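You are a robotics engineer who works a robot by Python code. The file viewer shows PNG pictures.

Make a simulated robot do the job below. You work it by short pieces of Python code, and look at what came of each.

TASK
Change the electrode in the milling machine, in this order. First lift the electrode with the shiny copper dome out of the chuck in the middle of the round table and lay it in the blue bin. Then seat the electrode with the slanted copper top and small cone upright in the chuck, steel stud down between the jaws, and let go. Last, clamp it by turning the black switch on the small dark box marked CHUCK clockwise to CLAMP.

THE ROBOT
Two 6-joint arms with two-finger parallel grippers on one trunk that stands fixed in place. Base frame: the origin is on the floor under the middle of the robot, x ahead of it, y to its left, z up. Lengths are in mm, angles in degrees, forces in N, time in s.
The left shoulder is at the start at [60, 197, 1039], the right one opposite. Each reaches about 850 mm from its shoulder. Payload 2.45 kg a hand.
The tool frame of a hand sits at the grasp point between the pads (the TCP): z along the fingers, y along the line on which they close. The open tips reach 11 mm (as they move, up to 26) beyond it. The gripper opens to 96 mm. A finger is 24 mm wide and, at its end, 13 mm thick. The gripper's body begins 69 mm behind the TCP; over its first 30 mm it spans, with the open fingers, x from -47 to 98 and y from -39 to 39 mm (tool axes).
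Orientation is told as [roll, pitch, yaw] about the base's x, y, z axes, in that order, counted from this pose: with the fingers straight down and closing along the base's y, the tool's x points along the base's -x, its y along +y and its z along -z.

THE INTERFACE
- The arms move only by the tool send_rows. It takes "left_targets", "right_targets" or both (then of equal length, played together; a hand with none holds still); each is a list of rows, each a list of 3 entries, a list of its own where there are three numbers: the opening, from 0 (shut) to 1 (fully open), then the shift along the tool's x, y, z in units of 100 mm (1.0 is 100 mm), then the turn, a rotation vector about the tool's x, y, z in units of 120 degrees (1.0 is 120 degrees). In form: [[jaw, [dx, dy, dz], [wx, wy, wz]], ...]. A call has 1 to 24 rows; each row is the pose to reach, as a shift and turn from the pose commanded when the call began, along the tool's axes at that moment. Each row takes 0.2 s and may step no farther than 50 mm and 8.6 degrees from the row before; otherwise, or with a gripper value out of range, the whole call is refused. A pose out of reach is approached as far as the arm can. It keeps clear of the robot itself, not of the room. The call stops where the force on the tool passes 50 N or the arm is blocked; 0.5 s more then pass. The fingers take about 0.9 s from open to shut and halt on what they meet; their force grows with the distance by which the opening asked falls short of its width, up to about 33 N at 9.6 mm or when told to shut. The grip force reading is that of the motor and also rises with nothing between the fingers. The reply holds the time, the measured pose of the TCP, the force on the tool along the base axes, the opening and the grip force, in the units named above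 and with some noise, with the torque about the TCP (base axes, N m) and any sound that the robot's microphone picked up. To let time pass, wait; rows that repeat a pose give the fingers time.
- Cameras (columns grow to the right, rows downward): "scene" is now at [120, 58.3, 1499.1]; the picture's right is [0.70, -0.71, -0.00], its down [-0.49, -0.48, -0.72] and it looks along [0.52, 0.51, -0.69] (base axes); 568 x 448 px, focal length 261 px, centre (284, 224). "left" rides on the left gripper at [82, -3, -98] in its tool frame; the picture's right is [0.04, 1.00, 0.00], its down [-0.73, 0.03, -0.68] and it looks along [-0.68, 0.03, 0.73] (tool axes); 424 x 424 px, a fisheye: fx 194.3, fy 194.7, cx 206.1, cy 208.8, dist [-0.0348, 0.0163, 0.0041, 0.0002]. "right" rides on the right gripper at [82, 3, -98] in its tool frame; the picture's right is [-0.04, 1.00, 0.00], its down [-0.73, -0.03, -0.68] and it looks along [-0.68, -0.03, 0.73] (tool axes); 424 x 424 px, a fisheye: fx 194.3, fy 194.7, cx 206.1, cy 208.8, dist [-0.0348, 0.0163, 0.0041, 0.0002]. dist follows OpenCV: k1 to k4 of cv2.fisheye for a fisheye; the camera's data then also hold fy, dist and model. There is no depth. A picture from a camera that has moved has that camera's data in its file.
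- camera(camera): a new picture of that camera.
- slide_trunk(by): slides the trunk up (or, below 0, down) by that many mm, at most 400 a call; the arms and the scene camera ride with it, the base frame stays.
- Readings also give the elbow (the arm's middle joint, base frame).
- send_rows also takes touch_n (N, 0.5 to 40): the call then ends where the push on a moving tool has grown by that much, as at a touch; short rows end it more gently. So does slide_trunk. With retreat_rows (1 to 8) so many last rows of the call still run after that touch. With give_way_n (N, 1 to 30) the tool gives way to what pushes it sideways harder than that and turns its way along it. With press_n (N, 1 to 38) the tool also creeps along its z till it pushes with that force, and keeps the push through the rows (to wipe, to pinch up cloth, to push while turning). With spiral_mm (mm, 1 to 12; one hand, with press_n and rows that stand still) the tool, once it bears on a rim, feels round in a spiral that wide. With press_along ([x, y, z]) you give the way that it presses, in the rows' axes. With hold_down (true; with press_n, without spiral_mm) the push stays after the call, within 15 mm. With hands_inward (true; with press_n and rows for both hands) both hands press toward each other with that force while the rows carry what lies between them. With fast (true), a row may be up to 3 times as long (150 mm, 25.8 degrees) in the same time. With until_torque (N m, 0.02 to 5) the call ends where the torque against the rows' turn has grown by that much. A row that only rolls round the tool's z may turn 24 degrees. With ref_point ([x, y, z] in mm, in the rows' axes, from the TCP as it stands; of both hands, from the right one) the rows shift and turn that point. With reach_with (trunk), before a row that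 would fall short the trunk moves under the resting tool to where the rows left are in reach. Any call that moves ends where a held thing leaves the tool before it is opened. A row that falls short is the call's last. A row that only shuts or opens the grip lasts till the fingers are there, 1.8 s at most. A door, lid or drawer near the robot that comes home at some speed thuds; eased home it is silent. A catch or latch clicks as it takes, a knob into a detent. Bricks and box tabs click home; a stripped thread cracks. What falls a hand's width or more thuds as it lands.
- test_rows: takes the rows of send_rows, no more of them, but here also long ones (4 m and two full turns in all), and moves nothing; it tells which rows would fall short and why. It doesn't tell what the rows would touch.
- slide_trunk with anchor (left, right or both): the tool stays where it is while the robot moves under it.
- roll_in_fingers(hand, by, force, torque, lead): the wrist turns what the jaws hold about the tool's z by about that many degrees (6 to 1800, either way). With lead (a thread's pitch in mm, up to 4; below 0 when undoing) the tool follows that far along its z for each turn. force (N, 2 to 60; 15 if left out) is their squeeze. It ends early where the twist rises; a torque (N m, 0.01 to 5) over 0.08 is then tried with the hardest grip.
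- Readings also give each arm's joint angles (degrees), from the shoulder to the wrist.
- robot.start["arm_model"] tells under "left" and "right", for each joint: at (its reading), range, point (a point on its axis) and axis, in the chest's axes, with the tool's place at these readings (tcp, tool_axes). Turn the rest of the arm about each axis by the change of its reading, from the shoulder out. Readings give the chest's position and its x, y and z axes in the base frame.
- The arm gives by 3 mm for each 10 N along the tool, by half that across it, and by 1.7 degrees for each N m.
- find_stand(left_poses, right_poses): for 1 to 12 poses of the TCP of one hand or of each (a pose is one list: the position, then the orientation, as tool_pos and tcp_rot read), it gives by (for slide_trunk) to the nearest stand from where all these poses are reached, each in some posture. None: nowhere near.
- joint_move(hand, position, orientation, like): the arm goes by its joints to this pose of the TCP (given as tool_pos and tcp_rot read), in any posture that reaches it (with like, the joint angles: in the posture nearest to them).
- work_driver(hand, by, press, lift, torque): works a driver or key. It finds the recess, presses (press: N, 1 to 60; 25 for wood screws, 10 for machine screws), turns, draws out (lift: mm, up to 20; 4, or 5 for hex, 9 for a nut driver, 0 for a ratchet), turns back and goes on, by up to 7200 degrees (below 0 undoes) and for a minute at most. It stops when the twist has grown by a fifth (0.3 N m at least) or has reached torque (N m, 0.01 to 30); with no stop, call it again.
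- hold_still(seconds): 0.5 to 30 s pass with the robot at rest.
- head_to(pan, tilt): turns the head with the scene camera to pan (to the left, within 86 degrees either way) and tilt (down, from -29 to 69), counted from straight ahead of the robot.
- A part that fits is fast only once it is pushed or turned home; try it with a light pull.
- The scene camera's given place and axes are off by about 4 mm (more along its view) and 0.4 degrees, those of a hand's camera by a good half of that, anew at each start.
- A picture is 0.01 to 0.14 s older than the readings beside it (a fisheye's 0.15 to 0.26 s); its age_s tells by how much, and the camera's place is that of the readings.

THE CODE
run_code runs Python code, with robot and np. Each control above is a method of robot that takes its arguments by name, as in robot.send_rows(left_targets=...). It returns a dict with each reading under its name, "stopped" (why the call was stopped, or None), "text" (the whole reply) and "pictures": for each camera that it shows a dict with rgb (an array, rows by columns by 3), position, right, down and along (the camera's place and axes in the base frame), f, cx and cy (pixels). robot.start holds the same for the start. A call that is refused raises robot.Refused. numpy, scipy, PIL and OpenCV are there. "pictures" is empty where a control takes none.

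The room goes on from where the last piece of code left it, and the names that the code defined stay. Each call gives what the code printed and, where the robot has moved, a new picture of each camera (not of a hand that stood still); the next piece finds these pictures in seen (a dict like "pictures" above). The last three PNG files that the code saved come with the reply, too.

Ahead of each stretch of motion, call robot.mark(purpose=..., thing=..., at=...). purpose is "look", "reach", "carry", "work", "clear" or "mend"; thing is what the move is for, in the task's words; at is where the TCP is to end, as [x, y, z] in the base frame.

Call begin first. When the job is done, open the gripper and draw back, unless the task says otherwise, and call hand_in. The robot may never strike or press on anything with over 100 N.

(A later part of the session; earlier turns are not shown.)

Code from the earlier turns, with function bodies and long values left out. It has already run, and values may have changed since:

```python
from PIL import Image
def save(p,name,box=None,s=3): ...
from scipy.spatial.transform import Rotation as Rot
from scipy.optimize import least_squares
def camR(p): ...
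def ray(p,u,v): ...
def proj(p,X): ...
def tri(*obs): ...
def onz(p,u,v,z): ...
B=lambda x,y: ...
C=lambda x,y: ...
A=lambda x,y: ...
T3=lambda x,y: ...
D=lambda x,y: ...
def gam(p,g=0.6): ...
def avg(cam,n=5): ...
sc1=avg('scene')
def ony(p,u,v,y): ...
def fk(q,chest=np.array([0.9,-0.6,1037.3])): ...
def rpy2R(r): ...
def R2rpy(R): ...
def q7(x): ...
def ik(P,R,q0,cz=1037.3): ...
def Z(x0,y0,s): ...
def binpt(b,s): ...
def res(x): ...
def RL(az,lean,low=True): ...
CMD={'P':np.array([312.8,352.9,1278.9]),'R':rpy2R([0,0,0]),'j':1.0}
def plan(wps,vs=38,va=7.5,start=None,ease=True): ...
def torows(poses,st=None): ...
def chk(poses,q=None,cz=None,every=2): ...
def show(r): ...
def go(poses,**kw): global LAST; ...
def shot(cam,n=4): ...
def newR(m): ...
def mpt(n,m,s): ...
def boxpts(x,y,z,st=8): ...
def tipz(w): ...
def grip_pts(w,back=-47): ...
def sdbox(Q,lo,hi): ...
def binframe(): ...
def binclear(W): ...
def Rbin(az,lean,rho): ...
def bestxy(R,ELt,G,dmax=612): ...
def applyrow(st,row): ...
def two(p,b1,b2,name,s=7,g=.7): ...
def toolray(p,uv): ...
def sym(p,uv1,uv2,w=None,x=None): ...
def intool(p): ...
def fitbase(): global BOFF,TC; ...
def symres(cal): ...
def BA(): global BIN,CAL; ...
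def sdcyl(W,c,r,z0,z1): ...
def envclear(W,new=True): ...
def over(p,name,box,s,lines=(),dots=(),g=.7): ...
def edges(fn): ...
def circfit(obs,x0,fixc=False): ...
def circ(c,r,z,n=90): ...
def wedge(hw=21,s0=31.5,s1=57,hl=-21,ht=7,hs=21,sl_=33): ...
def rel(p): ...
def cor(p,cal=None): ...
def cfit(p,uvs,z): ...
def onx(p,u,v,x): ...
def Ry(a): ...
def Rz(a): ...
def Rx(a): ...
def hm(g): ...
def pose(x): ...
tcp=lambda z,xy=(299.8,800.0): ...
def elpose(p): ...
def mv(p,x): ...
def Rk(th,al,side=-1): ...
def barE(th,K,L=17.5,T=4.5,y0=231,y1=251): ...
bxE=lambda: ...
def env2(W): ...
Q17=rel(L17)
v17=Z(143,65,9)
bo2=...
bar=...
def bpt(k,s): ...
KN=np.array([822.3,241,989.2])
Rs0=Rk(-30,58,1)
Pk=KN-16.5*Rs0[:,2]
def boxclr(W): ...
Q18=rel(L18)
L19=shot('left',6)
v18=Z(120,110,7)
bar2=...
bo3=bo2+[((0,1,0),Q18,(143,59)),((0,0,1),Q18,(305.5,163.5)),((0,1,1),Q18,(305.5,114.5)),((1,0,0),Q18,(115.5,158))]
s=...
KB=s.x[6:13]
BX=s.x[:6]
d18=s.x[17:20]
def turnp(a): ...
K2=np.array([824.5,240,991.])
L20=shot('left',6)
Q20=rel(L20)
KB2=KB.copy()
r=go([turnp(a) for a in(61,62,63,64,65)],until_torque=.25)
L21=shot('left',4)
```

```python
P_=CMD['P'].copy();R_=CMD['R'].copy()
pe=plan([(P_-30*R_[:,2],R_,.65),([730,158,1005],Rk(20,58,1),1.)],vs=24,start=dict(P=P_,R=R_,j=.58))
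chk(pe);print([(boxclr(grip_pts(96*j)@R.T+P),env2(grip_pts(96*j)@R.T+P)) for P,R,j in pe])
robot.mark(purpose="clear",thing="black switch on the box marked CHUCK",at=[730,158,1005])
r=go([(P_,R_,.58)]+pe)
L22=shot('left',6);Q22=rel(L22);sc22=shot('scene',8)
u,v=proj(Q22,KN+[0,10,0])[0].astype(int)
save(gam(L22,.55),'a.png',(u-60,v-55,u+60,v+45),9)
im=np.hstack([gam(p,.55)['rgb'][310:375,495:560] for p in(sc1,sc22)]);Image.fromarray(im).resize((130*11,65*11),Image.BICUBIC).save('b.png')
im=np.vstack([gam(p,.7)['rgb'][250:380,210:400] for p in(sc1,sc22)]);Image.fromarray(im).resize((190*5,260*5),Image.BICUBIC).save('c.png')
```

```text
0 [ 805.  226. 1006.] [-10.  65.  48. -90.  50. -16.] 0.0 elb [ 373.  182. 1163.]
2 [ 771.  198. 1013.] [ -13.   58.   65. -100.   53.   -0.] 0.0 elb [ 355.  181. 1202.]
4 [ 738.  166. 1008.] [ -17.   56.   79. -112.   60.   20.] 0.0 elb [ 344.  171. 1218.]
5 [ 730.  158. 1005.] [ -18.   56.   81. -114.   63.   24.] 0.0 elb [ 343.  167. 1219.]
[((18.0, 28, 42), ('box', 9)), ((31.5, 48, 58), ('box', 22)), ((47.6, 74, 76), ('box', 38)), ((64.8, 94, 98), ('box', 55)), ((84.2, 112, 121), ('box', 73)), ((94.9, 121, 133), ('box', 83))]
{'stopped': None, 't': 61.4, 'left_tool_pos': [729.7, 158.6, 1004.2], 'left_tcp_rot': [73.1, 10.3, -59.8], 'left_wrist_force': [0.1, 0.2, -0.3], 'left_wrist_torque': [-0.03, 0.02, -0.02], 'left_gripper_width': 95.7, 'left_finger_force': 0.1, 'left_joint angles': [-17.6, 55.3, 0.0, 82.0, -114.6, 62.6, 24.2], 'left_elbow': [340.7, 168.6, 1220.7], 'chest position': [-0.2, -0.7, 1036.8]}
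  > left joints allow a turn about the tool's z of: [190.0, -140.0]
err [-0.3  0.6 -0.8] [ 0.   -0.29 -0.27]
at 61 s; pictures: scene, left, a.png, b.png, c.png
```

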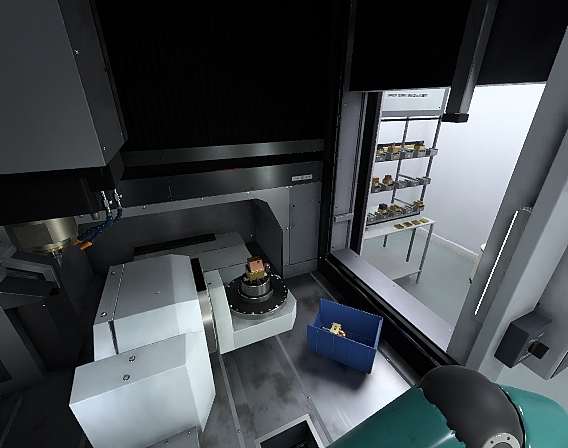

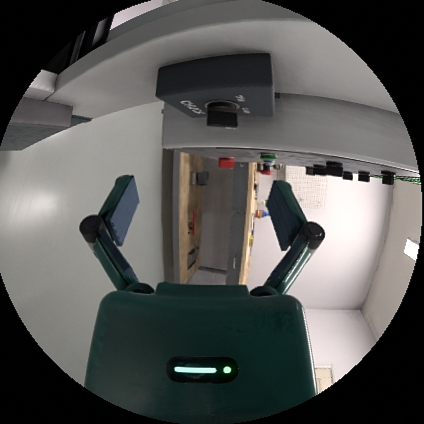

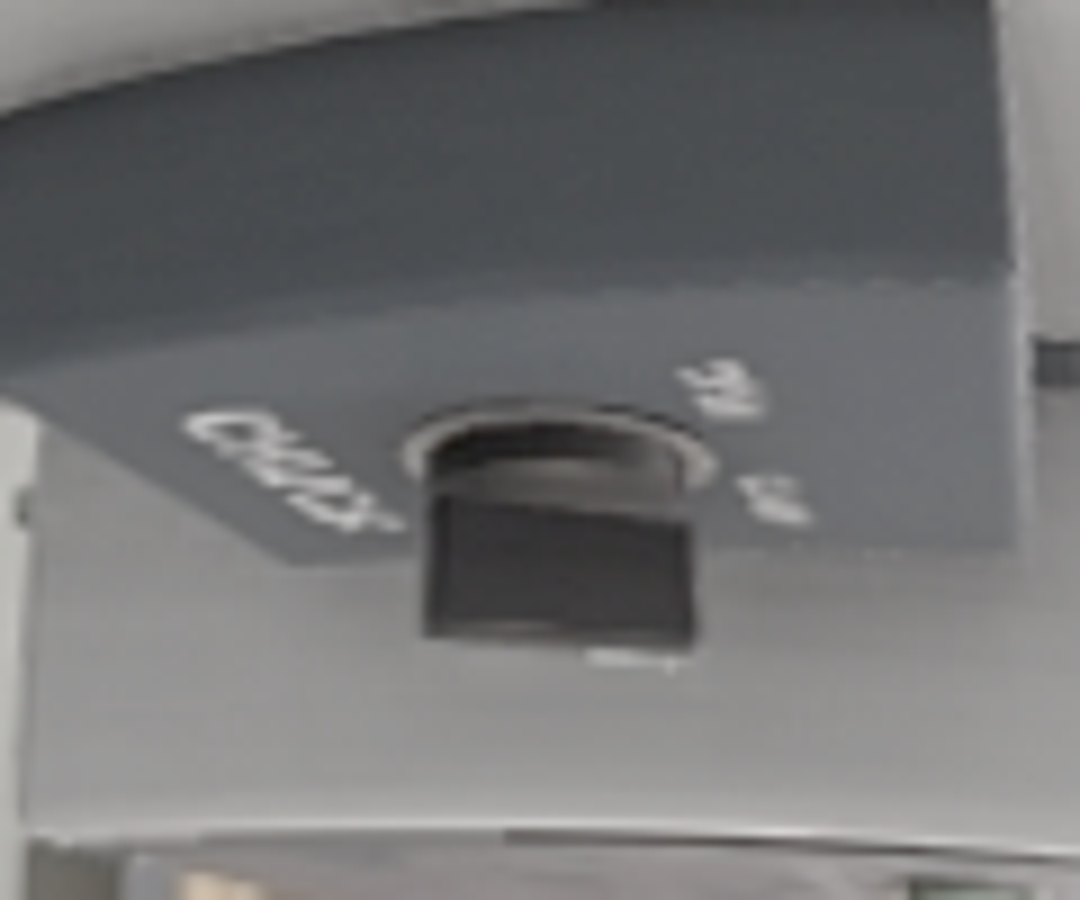

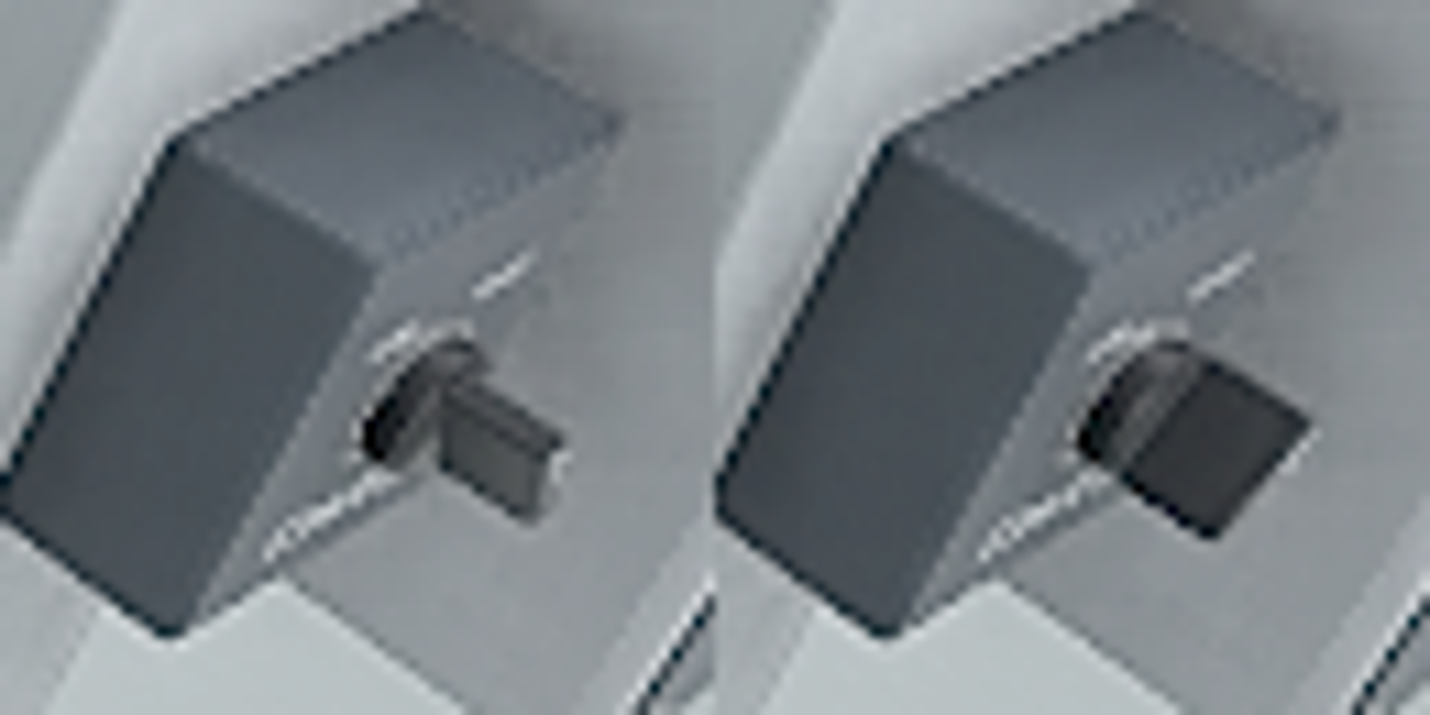

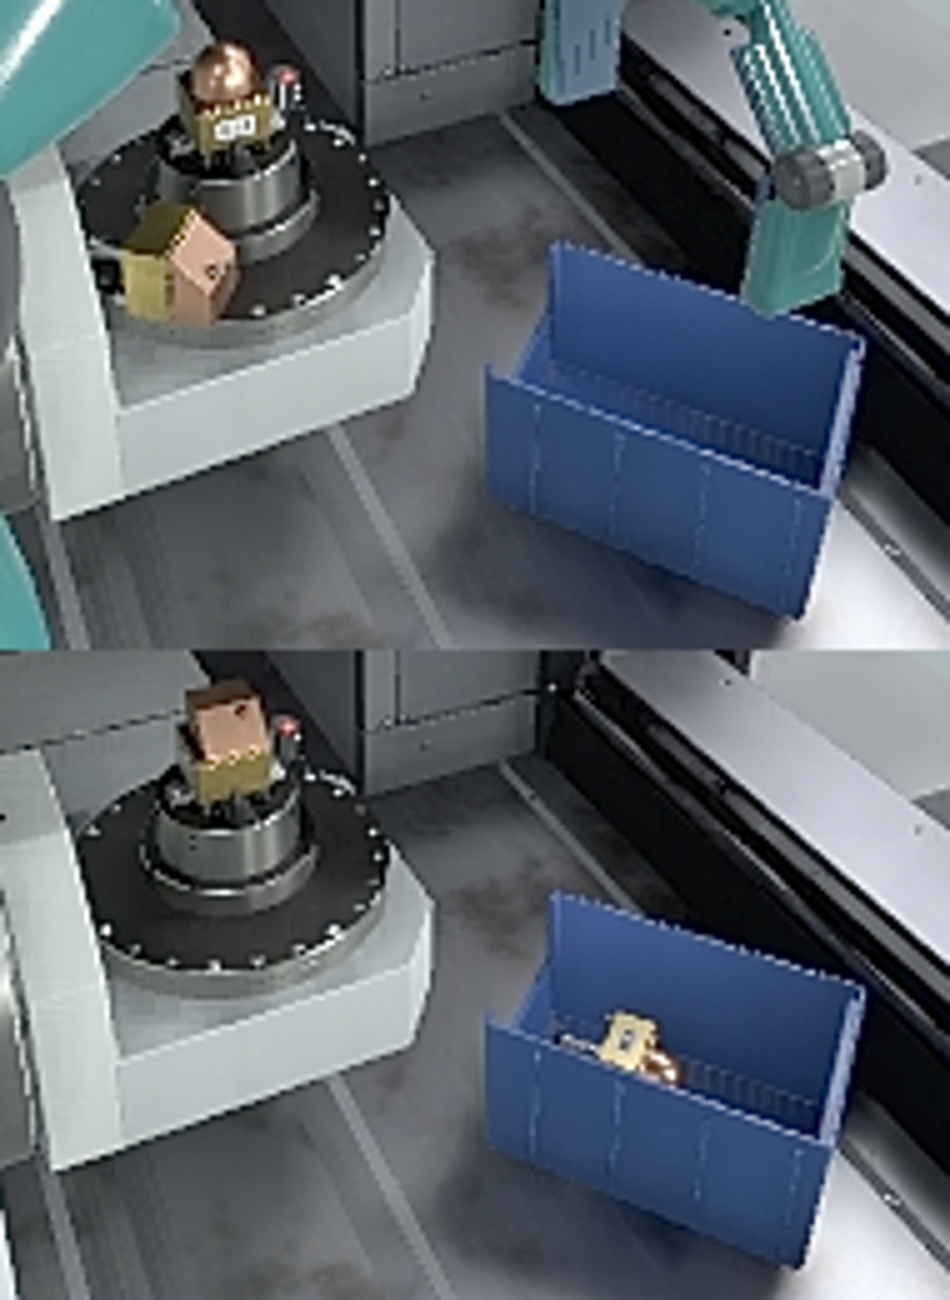

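Request:
hand_in()

```text
Handed in.
```

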